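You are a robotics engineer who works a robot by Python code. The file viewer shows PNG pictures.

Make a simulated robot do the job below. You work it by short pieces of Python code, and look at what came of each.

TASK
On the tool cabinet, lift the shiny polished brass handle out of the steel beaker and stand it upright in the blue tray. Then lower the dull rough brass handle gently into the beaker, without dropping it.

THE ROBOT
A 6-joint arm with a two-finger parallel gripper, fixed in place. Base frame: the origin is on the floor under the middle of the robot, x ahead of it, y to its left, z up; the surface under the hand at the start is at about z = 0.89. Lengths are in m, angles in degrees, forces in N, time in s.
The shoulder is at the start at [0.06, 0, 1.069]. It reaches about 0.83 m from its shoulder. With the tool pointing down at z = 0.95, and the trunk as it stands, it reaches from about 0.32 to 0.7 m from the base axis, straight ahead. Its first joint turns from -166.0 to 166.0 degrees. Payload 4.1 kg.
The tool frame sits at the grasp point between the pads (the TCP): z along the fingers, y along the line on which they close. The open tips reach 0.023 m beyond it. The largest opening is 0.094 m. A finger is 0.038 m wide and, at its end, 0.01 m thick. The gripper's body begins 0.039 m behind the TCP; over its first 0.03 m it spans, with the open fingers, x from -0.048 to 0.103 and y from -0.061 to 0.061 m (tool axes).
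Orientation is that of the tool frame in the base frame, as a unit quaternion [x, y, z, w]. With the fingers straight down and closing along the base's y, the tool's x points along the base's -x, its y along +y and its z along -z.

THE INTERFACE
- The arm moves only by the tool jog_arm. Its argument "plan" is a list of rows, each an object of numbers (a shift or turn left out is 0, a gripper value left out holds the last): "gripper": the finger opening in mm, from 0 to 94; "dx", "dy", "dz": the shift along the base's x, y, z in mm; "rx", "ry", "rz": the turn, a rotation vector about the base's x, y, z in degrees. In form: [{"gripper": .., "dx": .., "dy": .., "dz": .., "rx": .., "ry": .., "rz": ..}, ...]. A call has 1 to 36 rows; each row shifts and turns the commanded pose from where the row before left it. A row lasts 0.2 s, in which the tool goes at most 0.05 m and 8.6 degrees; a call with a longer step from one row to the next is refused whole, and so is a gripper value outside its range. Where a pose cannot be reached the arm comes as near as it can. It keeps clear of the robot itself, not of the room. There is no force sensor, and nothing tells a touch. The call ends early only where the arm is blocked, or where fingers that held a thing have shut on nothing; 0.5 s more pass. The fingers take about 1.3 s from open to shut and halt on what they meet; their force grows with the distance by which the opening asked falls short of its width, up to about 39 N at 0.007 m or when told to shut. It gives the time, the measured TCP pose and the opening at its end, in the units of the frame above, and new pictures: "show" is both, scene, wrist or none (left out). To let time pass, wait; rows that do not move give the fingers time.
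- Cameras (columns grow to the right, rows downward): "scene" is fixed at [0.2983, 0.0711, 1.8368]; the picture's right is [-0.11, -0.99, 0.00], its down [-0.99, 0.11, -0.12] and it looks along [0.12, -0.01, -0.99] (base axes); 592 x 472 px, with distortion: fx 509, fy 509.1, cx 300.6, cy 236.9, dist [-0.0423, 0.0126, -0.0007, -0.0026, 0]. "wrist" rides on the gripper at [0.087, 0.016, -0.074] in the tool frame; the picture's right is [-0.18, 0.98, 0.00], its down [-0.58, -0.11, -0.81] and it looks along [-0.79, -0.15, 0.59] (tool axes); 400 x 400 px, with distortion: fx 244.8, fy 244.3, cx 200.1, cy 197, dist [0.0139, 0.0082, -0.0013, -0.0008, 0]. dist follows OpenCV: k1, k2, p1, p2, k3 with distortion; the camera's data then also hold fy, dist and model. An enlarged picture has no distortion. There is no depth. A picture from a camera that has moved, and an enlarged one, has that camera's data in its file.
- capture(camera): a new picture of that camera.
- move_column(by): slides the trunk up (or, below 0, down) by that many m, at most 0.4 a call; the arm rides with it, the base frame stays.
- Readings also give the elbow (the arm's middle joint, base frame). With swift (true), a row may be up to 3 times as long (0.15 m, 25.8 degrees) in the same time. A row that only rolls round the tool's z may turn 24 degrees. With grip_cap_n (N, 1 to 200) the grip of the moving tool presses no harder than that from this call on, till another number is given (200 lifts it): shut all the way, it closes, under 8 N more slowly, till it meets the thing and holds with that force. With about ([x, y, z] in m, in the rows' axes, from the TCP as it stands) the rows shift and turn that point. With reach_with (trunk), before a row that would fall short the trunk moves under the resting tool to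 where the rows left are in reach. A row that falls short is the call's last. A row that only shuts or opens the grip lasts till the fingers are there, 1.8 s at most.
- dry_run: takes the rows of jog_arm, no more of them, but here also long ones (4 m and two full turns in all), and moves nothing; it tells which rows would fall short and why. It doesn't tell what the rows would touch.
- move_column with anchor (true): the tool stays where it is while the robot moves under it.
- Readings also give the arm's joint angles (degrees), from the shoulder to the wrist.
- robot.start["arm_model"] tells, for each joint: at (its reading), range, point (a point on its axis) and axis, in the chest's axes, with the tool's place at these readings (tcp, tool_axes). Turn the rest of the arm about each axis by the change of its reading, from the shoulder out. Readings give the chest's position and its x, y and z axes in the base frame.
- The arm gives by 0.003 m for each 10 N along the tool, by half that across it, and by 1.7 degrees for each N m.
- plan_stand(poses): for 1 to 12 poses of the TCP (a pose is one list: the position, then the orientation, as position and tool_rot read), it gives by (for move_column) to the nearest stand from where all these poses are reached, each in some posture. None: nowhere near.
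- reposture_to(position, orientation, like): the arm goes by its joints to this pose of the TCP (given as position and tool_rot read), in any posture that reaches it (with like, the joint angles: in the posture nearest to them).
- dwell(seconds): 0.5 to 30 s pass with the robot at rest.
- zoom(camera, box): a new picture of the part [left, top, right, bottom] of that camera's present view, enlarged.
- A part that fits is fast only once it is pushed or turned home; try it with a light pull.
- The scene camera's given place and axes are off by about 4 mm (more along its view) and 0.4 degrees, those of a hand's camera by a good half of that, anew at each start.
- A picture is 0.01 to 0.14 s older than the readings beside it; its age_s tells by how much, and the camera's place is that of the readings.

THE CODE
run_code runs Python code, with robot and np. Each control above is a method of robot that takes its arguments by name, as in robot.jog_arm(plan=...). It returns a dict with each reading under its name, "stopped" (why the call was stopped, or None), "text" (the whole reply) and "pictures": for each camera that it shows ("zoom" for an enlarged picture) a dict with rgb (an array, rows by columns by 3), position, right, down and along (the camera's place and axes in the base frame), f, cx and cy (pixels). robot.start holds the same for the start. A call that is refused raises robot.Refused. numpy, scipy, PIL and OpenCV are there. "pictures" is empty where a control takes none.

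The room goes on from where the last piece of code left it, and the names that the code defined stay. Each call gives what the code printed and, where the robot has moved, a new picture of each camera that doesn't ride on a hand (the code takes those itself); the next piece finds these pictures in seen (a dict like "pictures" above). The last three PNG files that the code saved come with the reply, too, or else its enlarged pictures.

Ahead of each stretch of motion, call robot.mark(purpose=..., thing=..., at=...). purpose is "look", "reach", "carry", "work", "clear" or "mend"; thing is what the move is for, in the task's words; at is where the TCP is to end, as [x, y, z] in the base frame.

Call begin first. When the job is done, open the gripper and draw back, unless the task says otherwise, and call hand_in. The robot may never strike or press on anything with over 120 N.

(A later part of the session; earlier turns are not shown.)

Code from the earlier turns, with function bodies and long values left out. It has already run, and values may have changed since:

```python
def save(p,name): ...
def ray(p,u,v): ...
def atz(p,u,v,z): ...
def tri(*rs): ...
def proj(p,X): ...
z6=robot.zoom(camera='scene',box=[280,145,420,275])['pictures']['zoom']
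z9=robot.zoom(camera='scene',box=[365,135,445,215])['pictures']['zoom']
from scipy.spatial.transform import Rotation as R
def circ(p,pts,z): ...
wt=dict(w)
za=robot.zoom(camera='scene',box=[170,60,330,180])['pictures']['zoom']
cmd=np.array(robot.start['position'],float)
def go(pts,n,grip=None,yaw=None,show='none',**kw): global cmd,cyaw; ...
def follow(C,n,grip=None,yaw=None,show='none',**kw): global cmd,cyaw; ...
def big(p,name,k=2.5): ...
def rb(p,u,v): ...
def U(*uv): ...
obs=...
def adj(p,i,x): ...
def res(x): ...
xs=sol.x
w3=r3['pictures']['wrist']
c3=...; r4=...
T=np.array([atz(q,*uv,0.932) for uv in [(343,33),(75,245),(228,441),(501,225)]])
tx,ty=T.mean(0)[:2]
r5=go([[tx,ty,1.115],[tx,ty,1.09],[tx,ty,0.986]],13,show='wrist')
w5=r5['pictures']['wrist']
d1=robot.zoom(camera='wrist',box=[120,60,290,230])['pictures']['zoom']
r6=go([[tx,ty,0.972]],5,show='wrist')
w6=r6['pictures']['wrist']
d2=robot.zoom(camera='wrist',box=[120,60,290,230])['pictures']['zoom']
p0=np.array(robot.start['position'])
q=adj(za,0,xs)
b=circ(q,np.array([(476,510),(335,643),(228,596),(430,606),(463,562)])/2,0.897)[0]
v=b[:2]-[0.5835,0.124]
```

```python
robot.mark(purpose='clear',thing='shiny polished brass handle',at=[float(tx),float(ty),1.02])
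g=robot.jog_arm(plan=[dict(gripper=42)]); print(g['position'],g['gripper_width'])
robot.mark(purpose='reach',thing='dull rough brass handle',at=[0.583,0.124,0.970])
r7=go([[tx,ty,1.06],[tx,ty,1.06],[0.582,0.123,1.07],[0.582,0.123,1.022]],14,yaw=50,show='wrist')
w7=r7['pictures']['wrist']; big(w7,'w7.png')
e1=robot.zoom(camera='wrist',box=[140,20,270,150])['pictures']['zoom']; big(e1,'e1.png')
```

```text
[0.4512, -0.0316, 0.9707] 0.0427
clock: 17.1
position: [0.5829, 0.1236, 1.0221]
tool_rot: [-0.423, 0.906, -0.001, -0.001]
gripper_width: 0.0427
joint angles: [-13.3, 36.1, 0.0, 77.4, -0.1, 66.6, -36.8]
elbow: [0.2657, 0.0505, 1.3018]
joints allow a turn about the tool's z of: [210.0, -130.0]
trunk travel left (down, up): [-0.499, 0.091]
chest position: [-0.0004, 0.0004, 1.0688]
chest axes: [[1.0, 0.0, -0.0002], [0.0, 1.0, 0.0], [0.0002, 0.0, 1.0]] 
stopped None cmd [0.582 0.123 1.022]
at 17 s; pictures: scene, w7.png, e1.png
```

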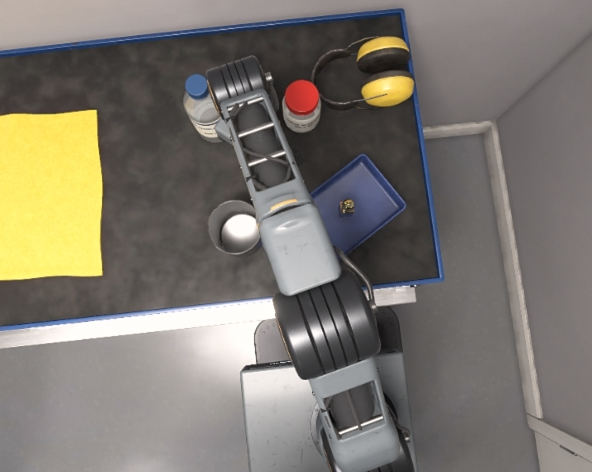

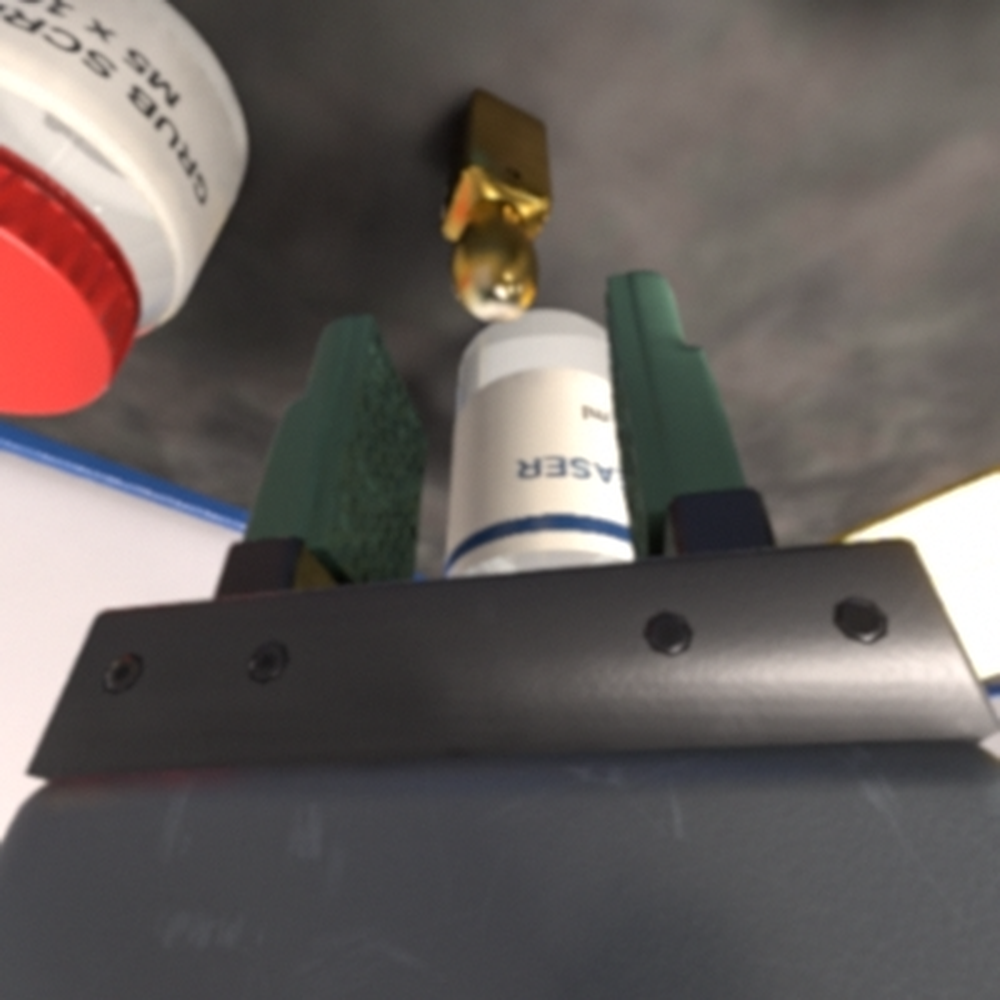

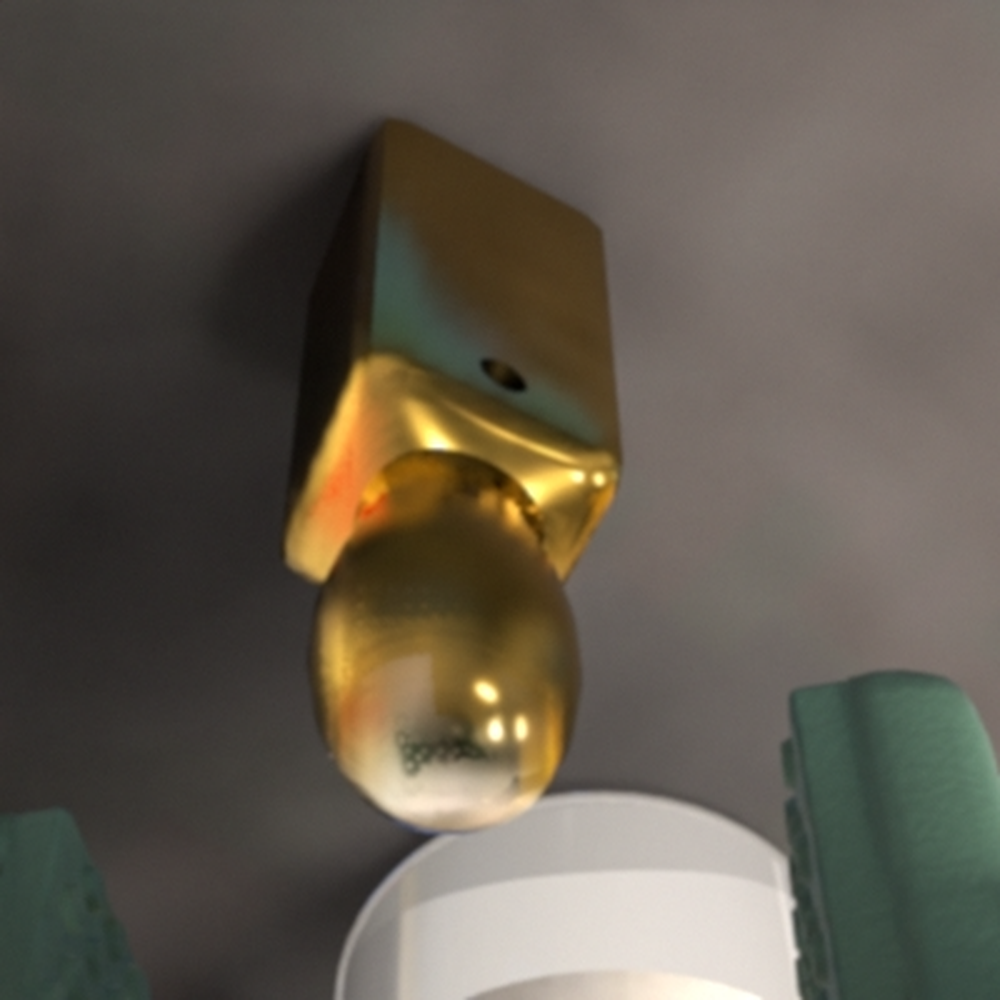

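```python
q=adj(e1,9,xs)
print('ball',atz(q,*U(445,662),0.9638))
for n,uv in (('rhole',(503,375)),('rc1',(602,228)),('rc2',(390,118)),('rball',(445,662))):
    print(n,tri(ray(q,*U(*uv)),*[ray(adj(p,i,xs),*u) for p,i,u in obs[n]]))
# where the held polished egg lay, by the same camera, in the tool frame
def intool(p,r,uv,zt):
    q=adj(p,9,xs); Rt=R.from_quat(r['tool_rot']).as_matrix()
    tcp=p['position']-Rt@np.array([.087,.016,-.074])
    o,d=ray(q,*uv); o=Rt.T@(o-tcp); d=Rt.T@d
    return o+d*(zt-o[2])/d[2],tcp
print(intool(c3,r4,U(476,630),0.0065))
print(intool(e1,r7,U(445,662),1.022-0.9638))
print(w3['position'][2]-.074)
```

```text
ball [0.5832 0.1214 0.9638]
rhole (array([0.5741, 0.1214, 0.9349]), [0.0014, 0.0005, 0.0007, 0.0001, 0.0004])
rc1 (array([0.5719, 0.1328, 0.8938]), [0.0012, 0.0004, 0.0008, 0.0001])
rc2 (array([0.5777, 0.1104, 0.8935]), [0.0009, 0.0005, 0.0004, 0.0001])
rball (array([0.584 , 0.1236, 0.963 ]), [0.0017, 0.0006, 0.0009, 0.0008])
(array([0.0026, 0.0008, 0.0065]), array([0.4279, 0.1678, 1.1053]))
(array([ 0.0005, -0.0018,  0.0582]), array([0.5823, 0.123 , 1.022 ]))
0.9726
at 17 s; pictures: none, as the robot has not moved
```

```python
r8=go([[0.5838,0.1214,1.005],[0.5838,0.1214,0.99],[0.5838,0.1214,0.9703]],6,show='wrist')
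w8=r8['pictures']['wrist']; big(w8,'w8.png')
e2=robot.zoom(camera='wrist',box=[120,60,290,230])['pictures']['zoom']; big(e2,'e2.png'); print(w8['position'])
```

```text
clock: 18.8
position: [0.5833, 0.1216, 0.9686]
tool_rot: [-0.422, 0.907, 0.0, -0.001]
gripper_width: 0.0427
joint angles: [-13.0, 40.0, 0.0, 80.2, -0.1, 59.9, -37.0]
elbow: [0.283, 0.0527, 1.2857]
joints allow a turn about the tool's z of: [210.0, -130.0]
trunk travel left (down, up): [-0.499, 0.091]
chest position: [-0.0006, 0.0005, 1.0688]
chest axes: [[1.0, 0.0, 0.0], [0.0, 1.0, -0.0001], [0.0, 0.0001, 1.0]] 
stopped None cmd [0.5838 0.1214 0.9703]
[0.5166 0.0645 1.0445]
at 19 s; pictures: scene, w8.png, e2.png
```

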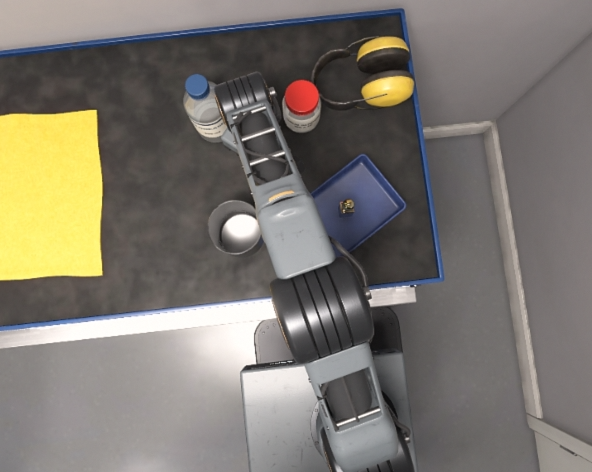

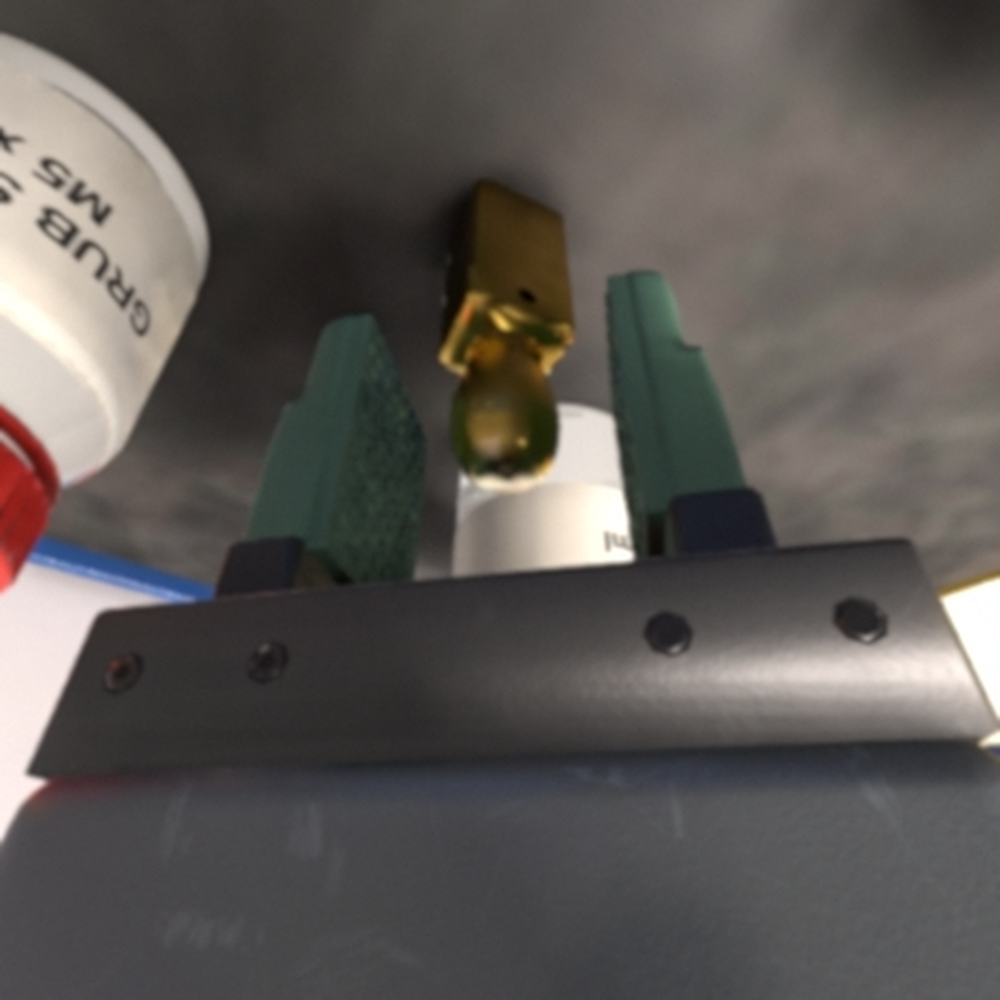

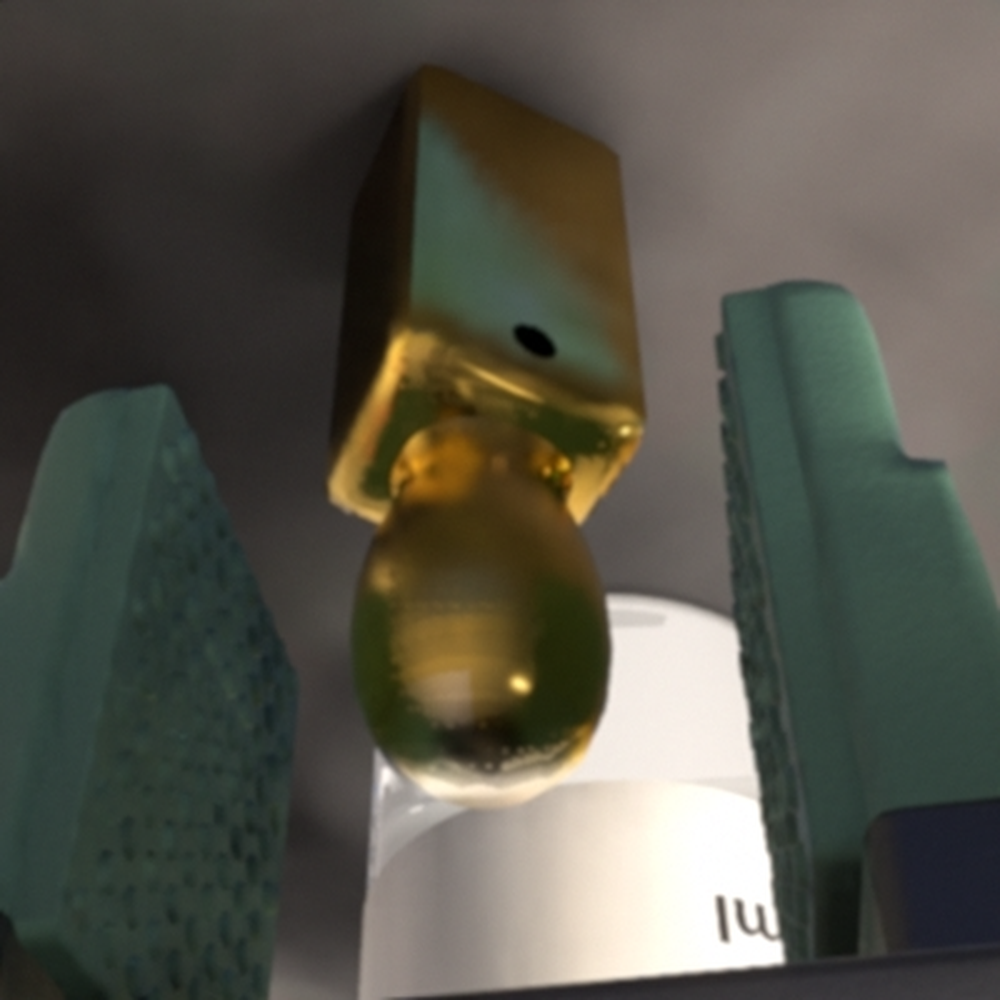

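```python
g=robot.jog_arm(plan=[dict(gripper=0)]); print(g['position'],g['gripper_width'])
if 0.018<g['gripper_width']<0.024:
    robot.mark(purpose='carry',thing='dull rough brass handle',at=[0.428,0.169,0.972])
    r9=go([[0.5838,0.1214,1.10],[0.575,0.124,1.125],[0.4285,0.1688,1.128],[0.4285,0.1688,1.097]],14,show='wrist')
    w9=r9['pictures']['wrist']; big(w9,'w9.png')
    f1=robot.zoom(camera='wrist',box=[120,60,290,230])['pictures']['zoom']; big(f1,'f1.png')
    f2=robot.zoom(camera='wrist',box=[120,0,290,170])['pictures']['zoom']; big(f2,'f2.png')
```

```text
[0.5835, 0.1219, 0.9685] 0.0205
clock: 23.3
position: [0.4274, 0.1673, 1.0962]
tool_rot: [-0.422, 0.907, 0.0, -0.001]
gripper_width: 0.0205
joint angles: [-24.6, 8.3, 0.0, 104.9, -0.1, 66.9, -25.4]
elbow: [0.1338, 0.0338, 1.3726]
joints allow a turn about the tool's z of: [190.0, -140.0]
trunk travel left (down, up): [-0.499, 0.091]
chest position: [-0.0005, 0.0005, 1.0688]
chest axes: [[1.0, 0.0, -0.0001], [0.0, 1.0, -0.0001], [0.0001, 0.0001, 1.0]] 
stopped None cmd [0.4285 0.1688 1.097 ]
at 23 s; pictures: scene, w9.png, f1.png, f2.png
```

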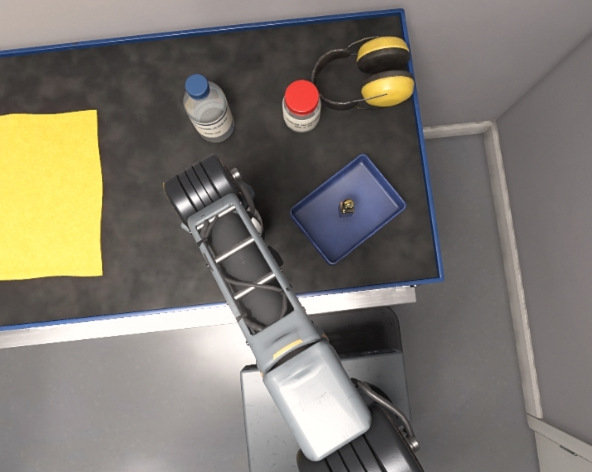

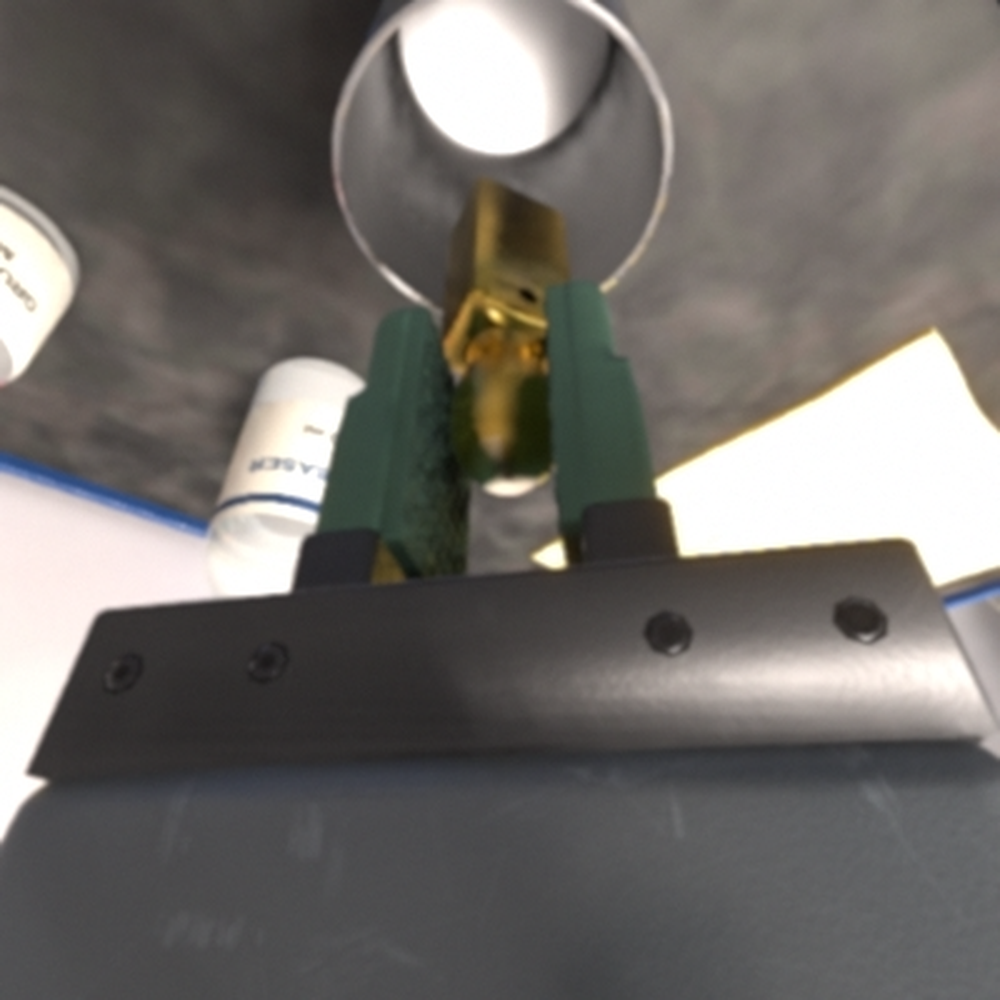

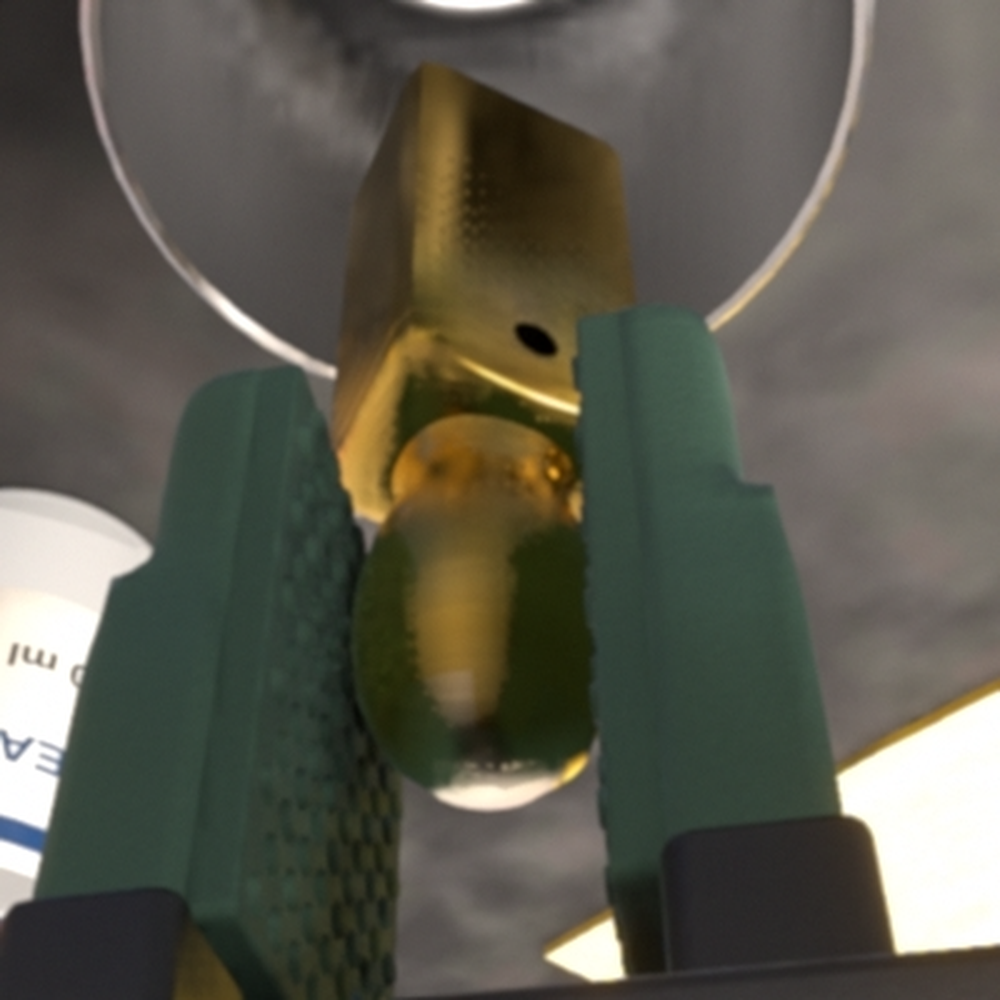

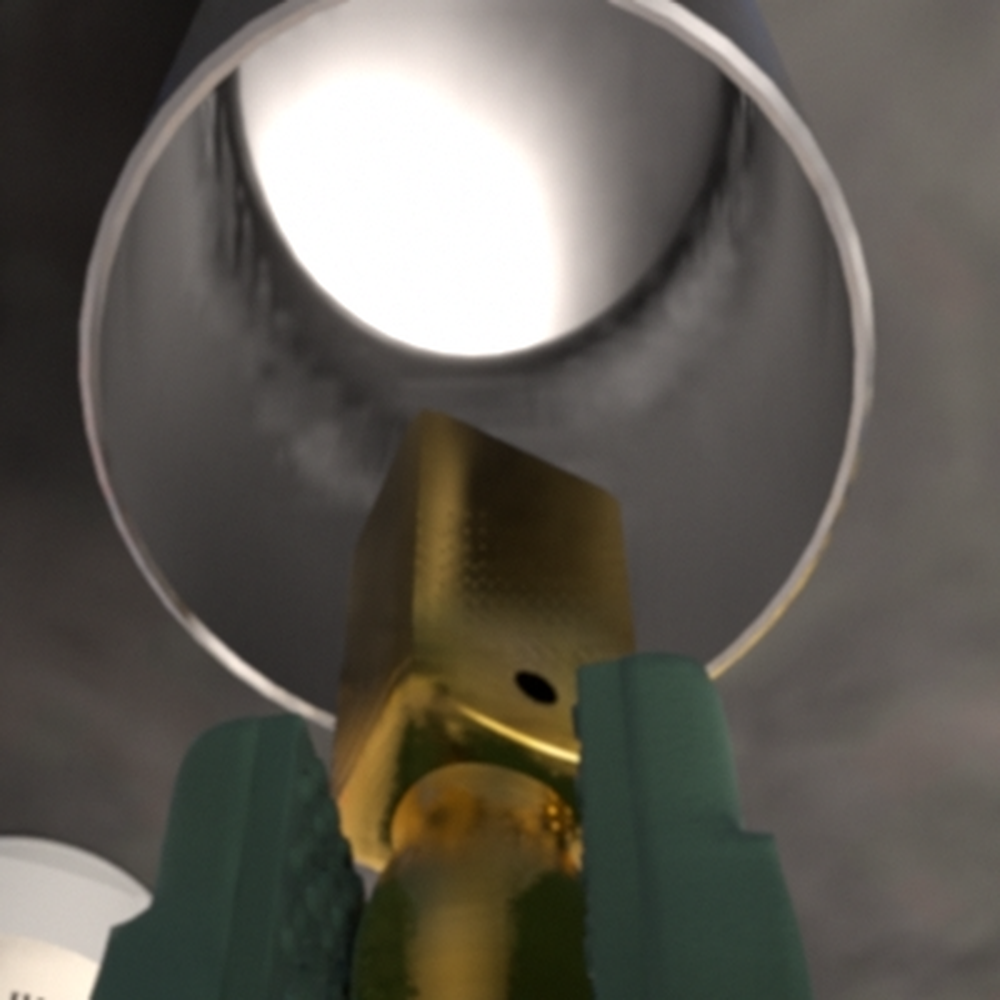

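```python
rim3=np.array([U(*p) for p in [(79,350),(875,340),(280,0),(680,0),(160,112),(795,108),(115,525),(830,545),(240,680),(740,658),(330,730)]])
c,err=circ(adj(f2,9,xs),rim3,1.0017); print(c,err)
if np.linalg.norm(c[:2]-[0.4284,0.1685])<0.004:
    dz=[-5,-12,-18,-20,-20,-16,-11,-7,-4.5,-3,-2,-2,-1.5,-1.5,-1,-1]
    print(sum(dz))
    rows=[dict(dz=d) for d in dz]; rows[1]['dy']=0.6
    r10=robot.jog_arm(plan=rows,show='wrist'); cmd=cmd+[0,0.0006,sum(dz)/1000]; print(r10['text'],cmd)
    w10=r10['pictures']['wrist']; big(w10,'w10.png'); print(w10['position'])
    g1=robot.zoom(camera='wrist',box=[120,60,290,230])['pictures']['zoom']; big(g1,'g1.png')
```

```text
[0.4283 0.1701 0.0458] 0.00021975417275314768
-125.5
clock: 26.6
position: [0.4293, 0.17, 0.9727]
tool_rot: [-0.424, 0.906, -0.001, -0.001]
gripper_width: 0.0205
joint angles: [-24.6, 18.8, 0.0, 114.0, 0.0, 47.2, -25.4]
elbow: [0.1846, 0.0561, 1.354]
joints allow a turn about the tool's z of: [190.0, -140.0]
trunk travel left (down, up): [-0.499, 0.091]
chest position: [-0.0007, 0.0004, 1.0689]
chest axes: [[1.0, 0.0, 0.0001], [0.0, 1.0, 0.0], [-0.0001, 0.0, 1.0]] [0.4285 0.1694 0.9715]
[0.3618 0.1131 1.0469]
at 27 s; pictures: scene, w10.png, g1.png
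```

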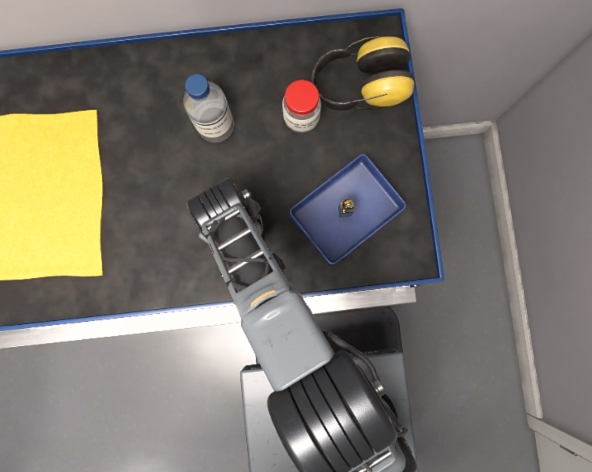

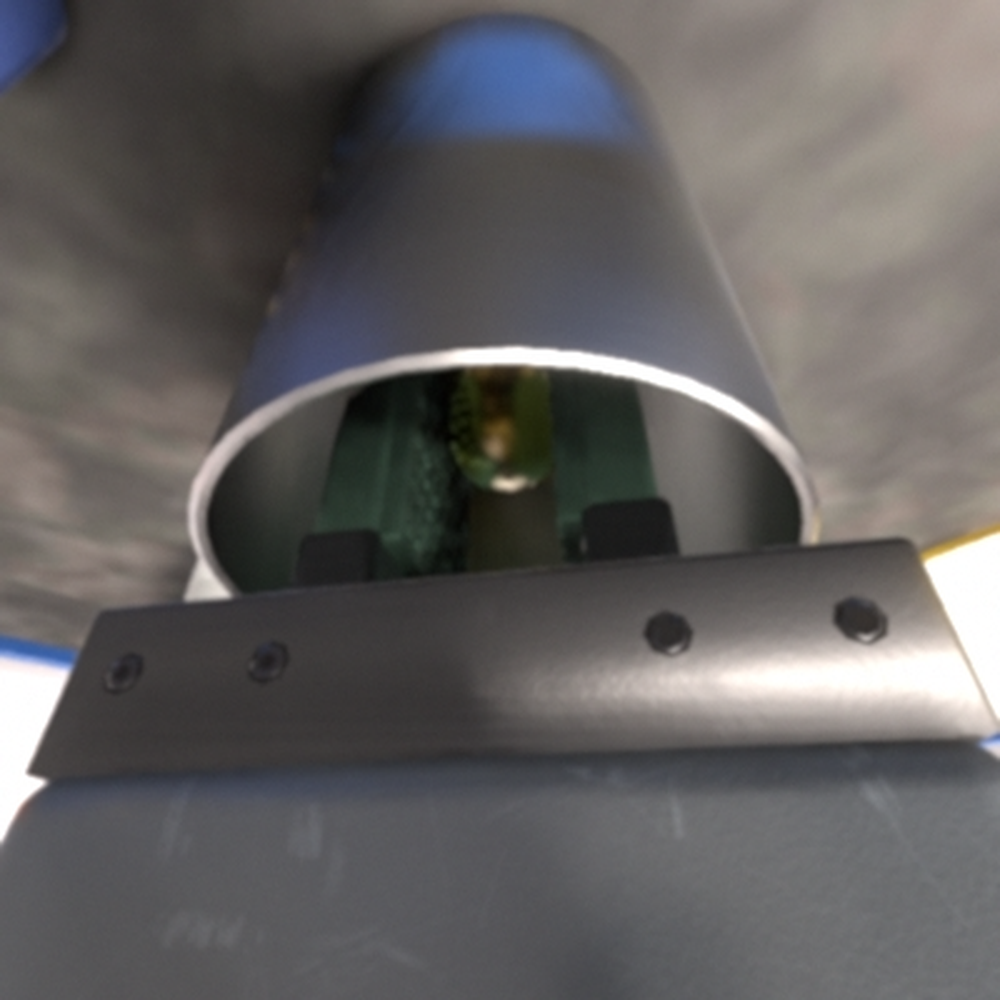

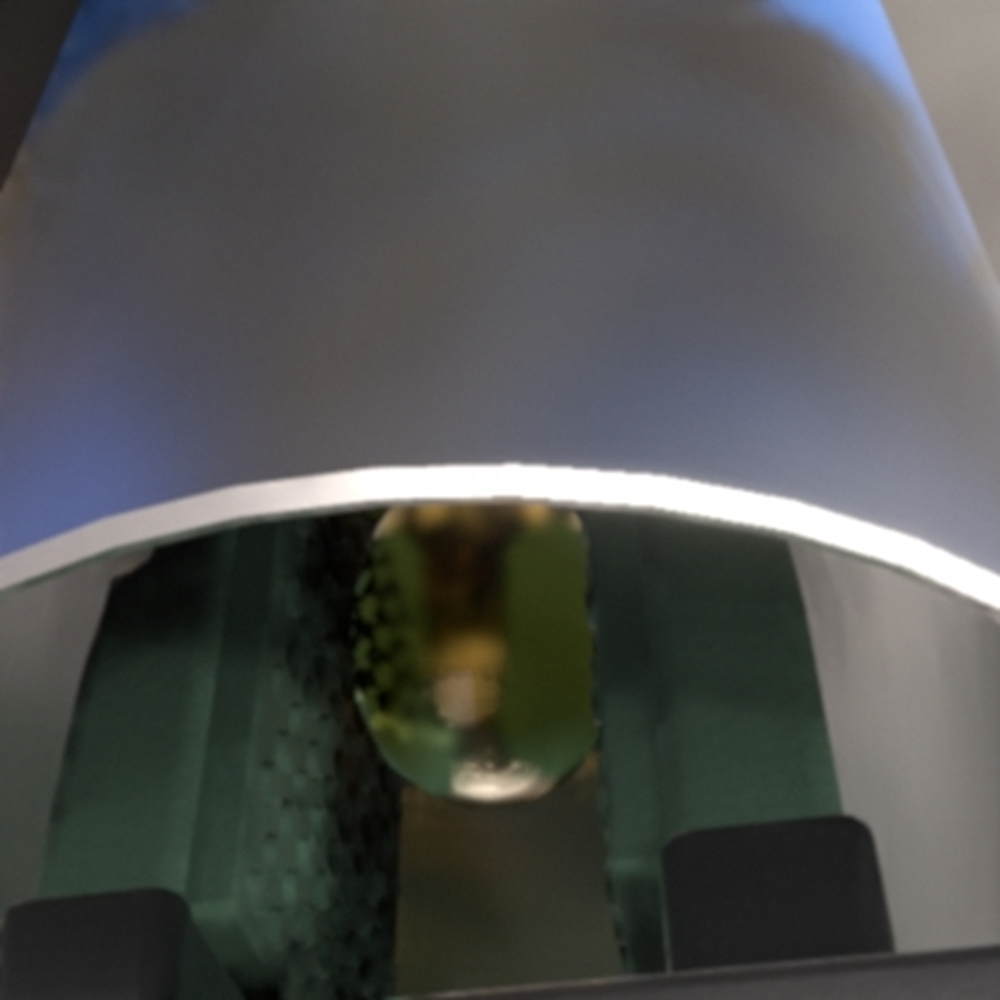

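```python
robot.mark(purpose='clear',thing='dull rough brass handle',at=[0.4285,0.1694,1.13])
g=robot.jog_arm(plan=[dict(gripper=32)]); print(g['position'],g['gripper_width'])
g2=robot.zoom(camera='wrist',box=[120,60,290,230])['pictures']['zoom']; big(g2,'g2.png')
r11=go([[cmd[0],cmd[1],1.13]],9,show='wrist')
w11=r11['pictures']['wrist']
h1=robot.zoom(camera='wrist',box=[130,0,270,140])['pictures']['zoom']; big(h1,'h1.png')
h2=robot.zoom(camera='scene',box=[280,150,420,270])['pictures']['zoom']; big(h2,'h2.png',2)
```

```text
[0.4292, 0.1695, 0.9711] 0.0324
clock: 30.4
position: [0.4285, 0.1701, 1.1282]
tool_rot: [-0.423, 0.906, 0.0, -0.001]
gripper_width: 0.0324
joint angles: [-24.7, 7.0, 0.0, 100.9, -0.1, 72.2, -25.3]
elbow: [0.1269, 0.032, 1.3765]
joints allow a turn about the tool's z of: [190.0, -140.0]
trunk travel left (down, up): [-0.499, 0.091]
chest position: [-0.0006, 0.0005, 1.0688]
chest axes: [[1.0, 0.0, 0.0], [0.0, 1.0, -0.0001], [0.0, 0.0001, 1.0]] 
stopped None cmd [0.4285 0.1694 1.13  ]
at 30 s; pictures: scene, g2.png, h1.png, h2.png
```

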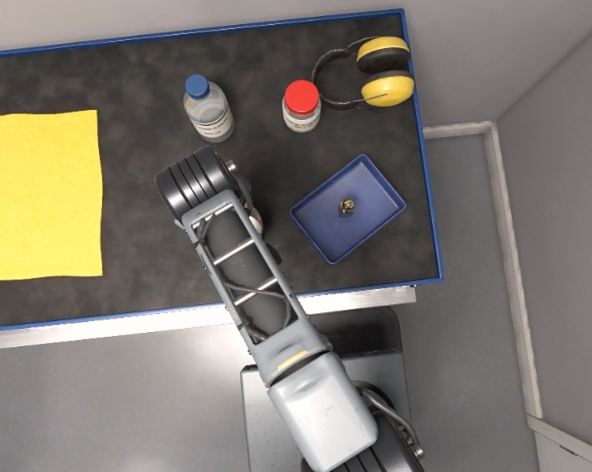

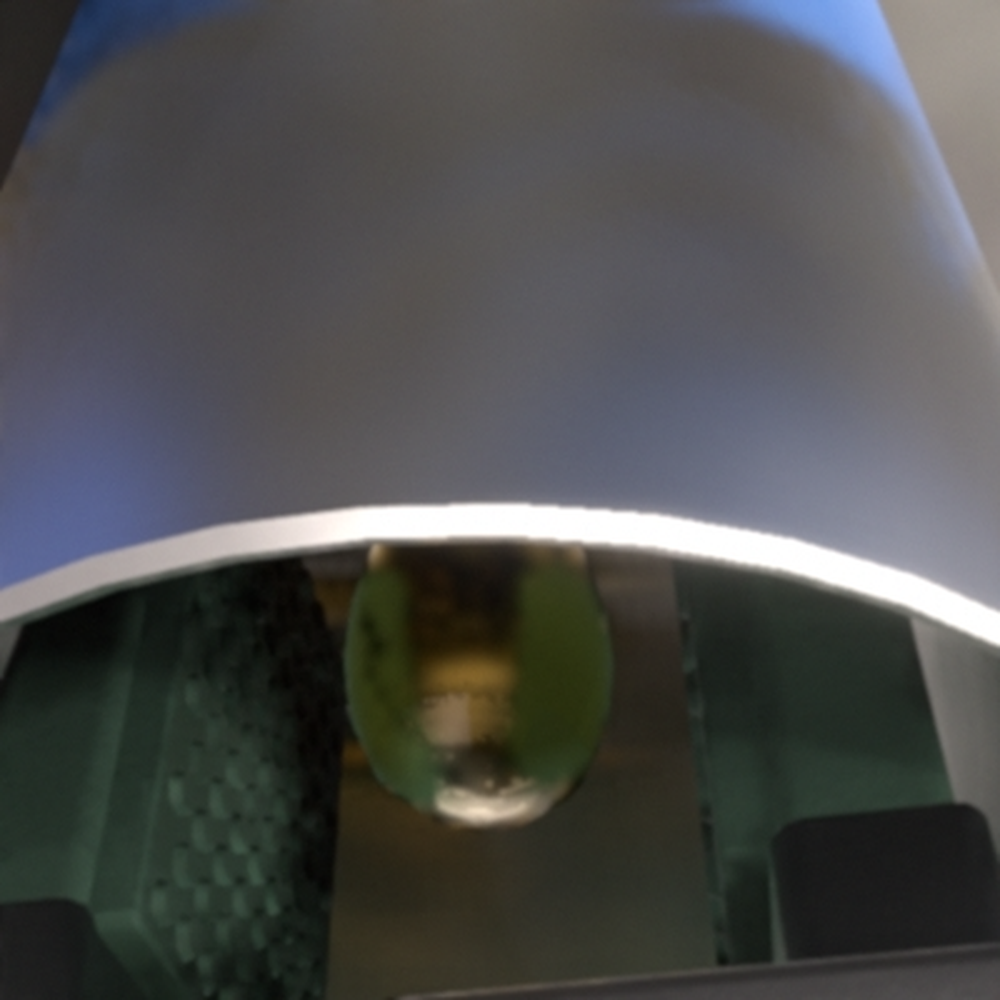

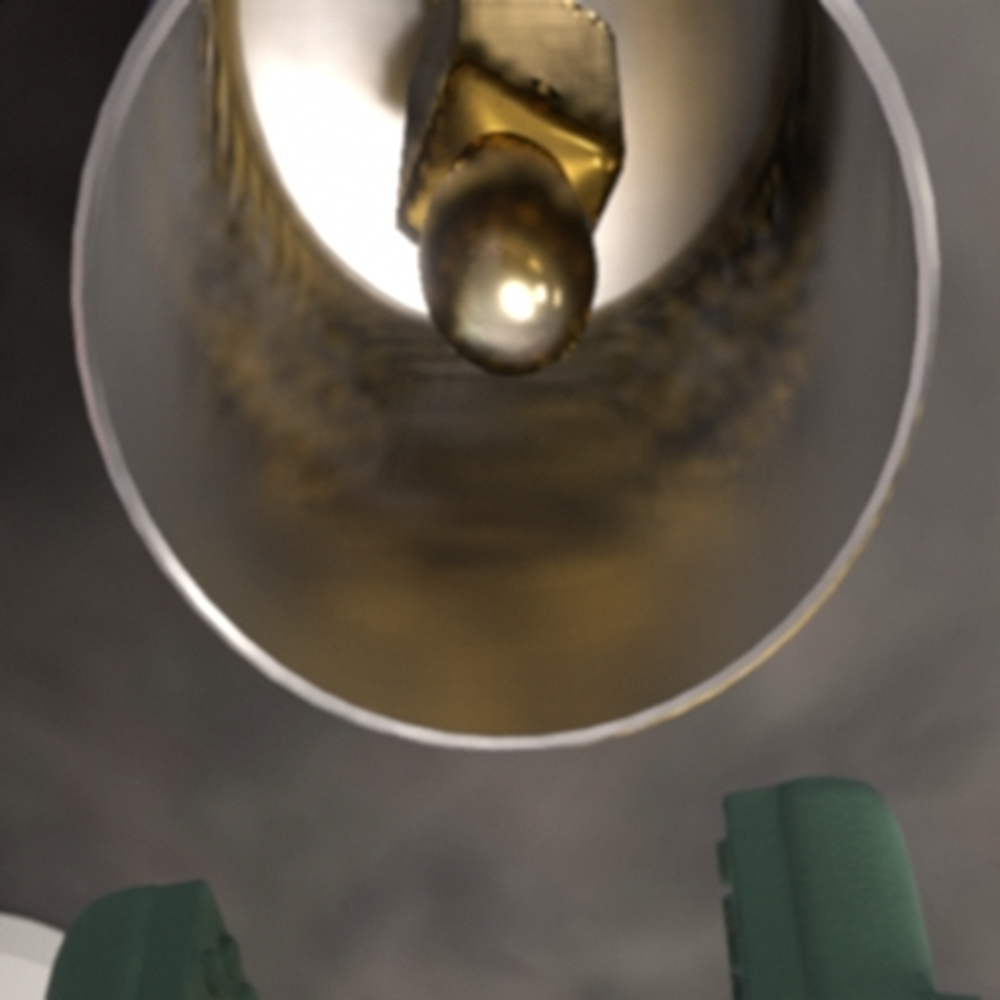

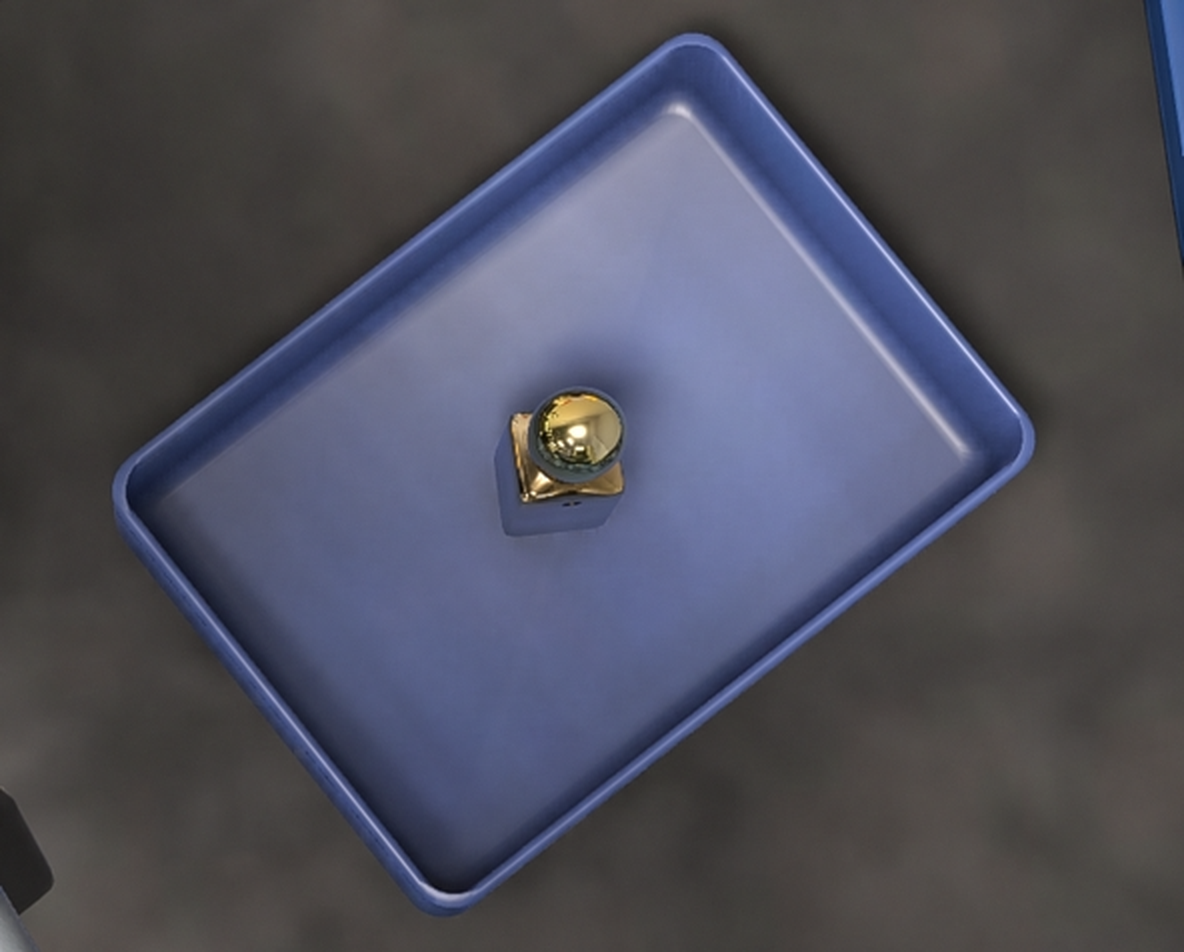

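Request:
hand_in()

```text
Handed in.
```

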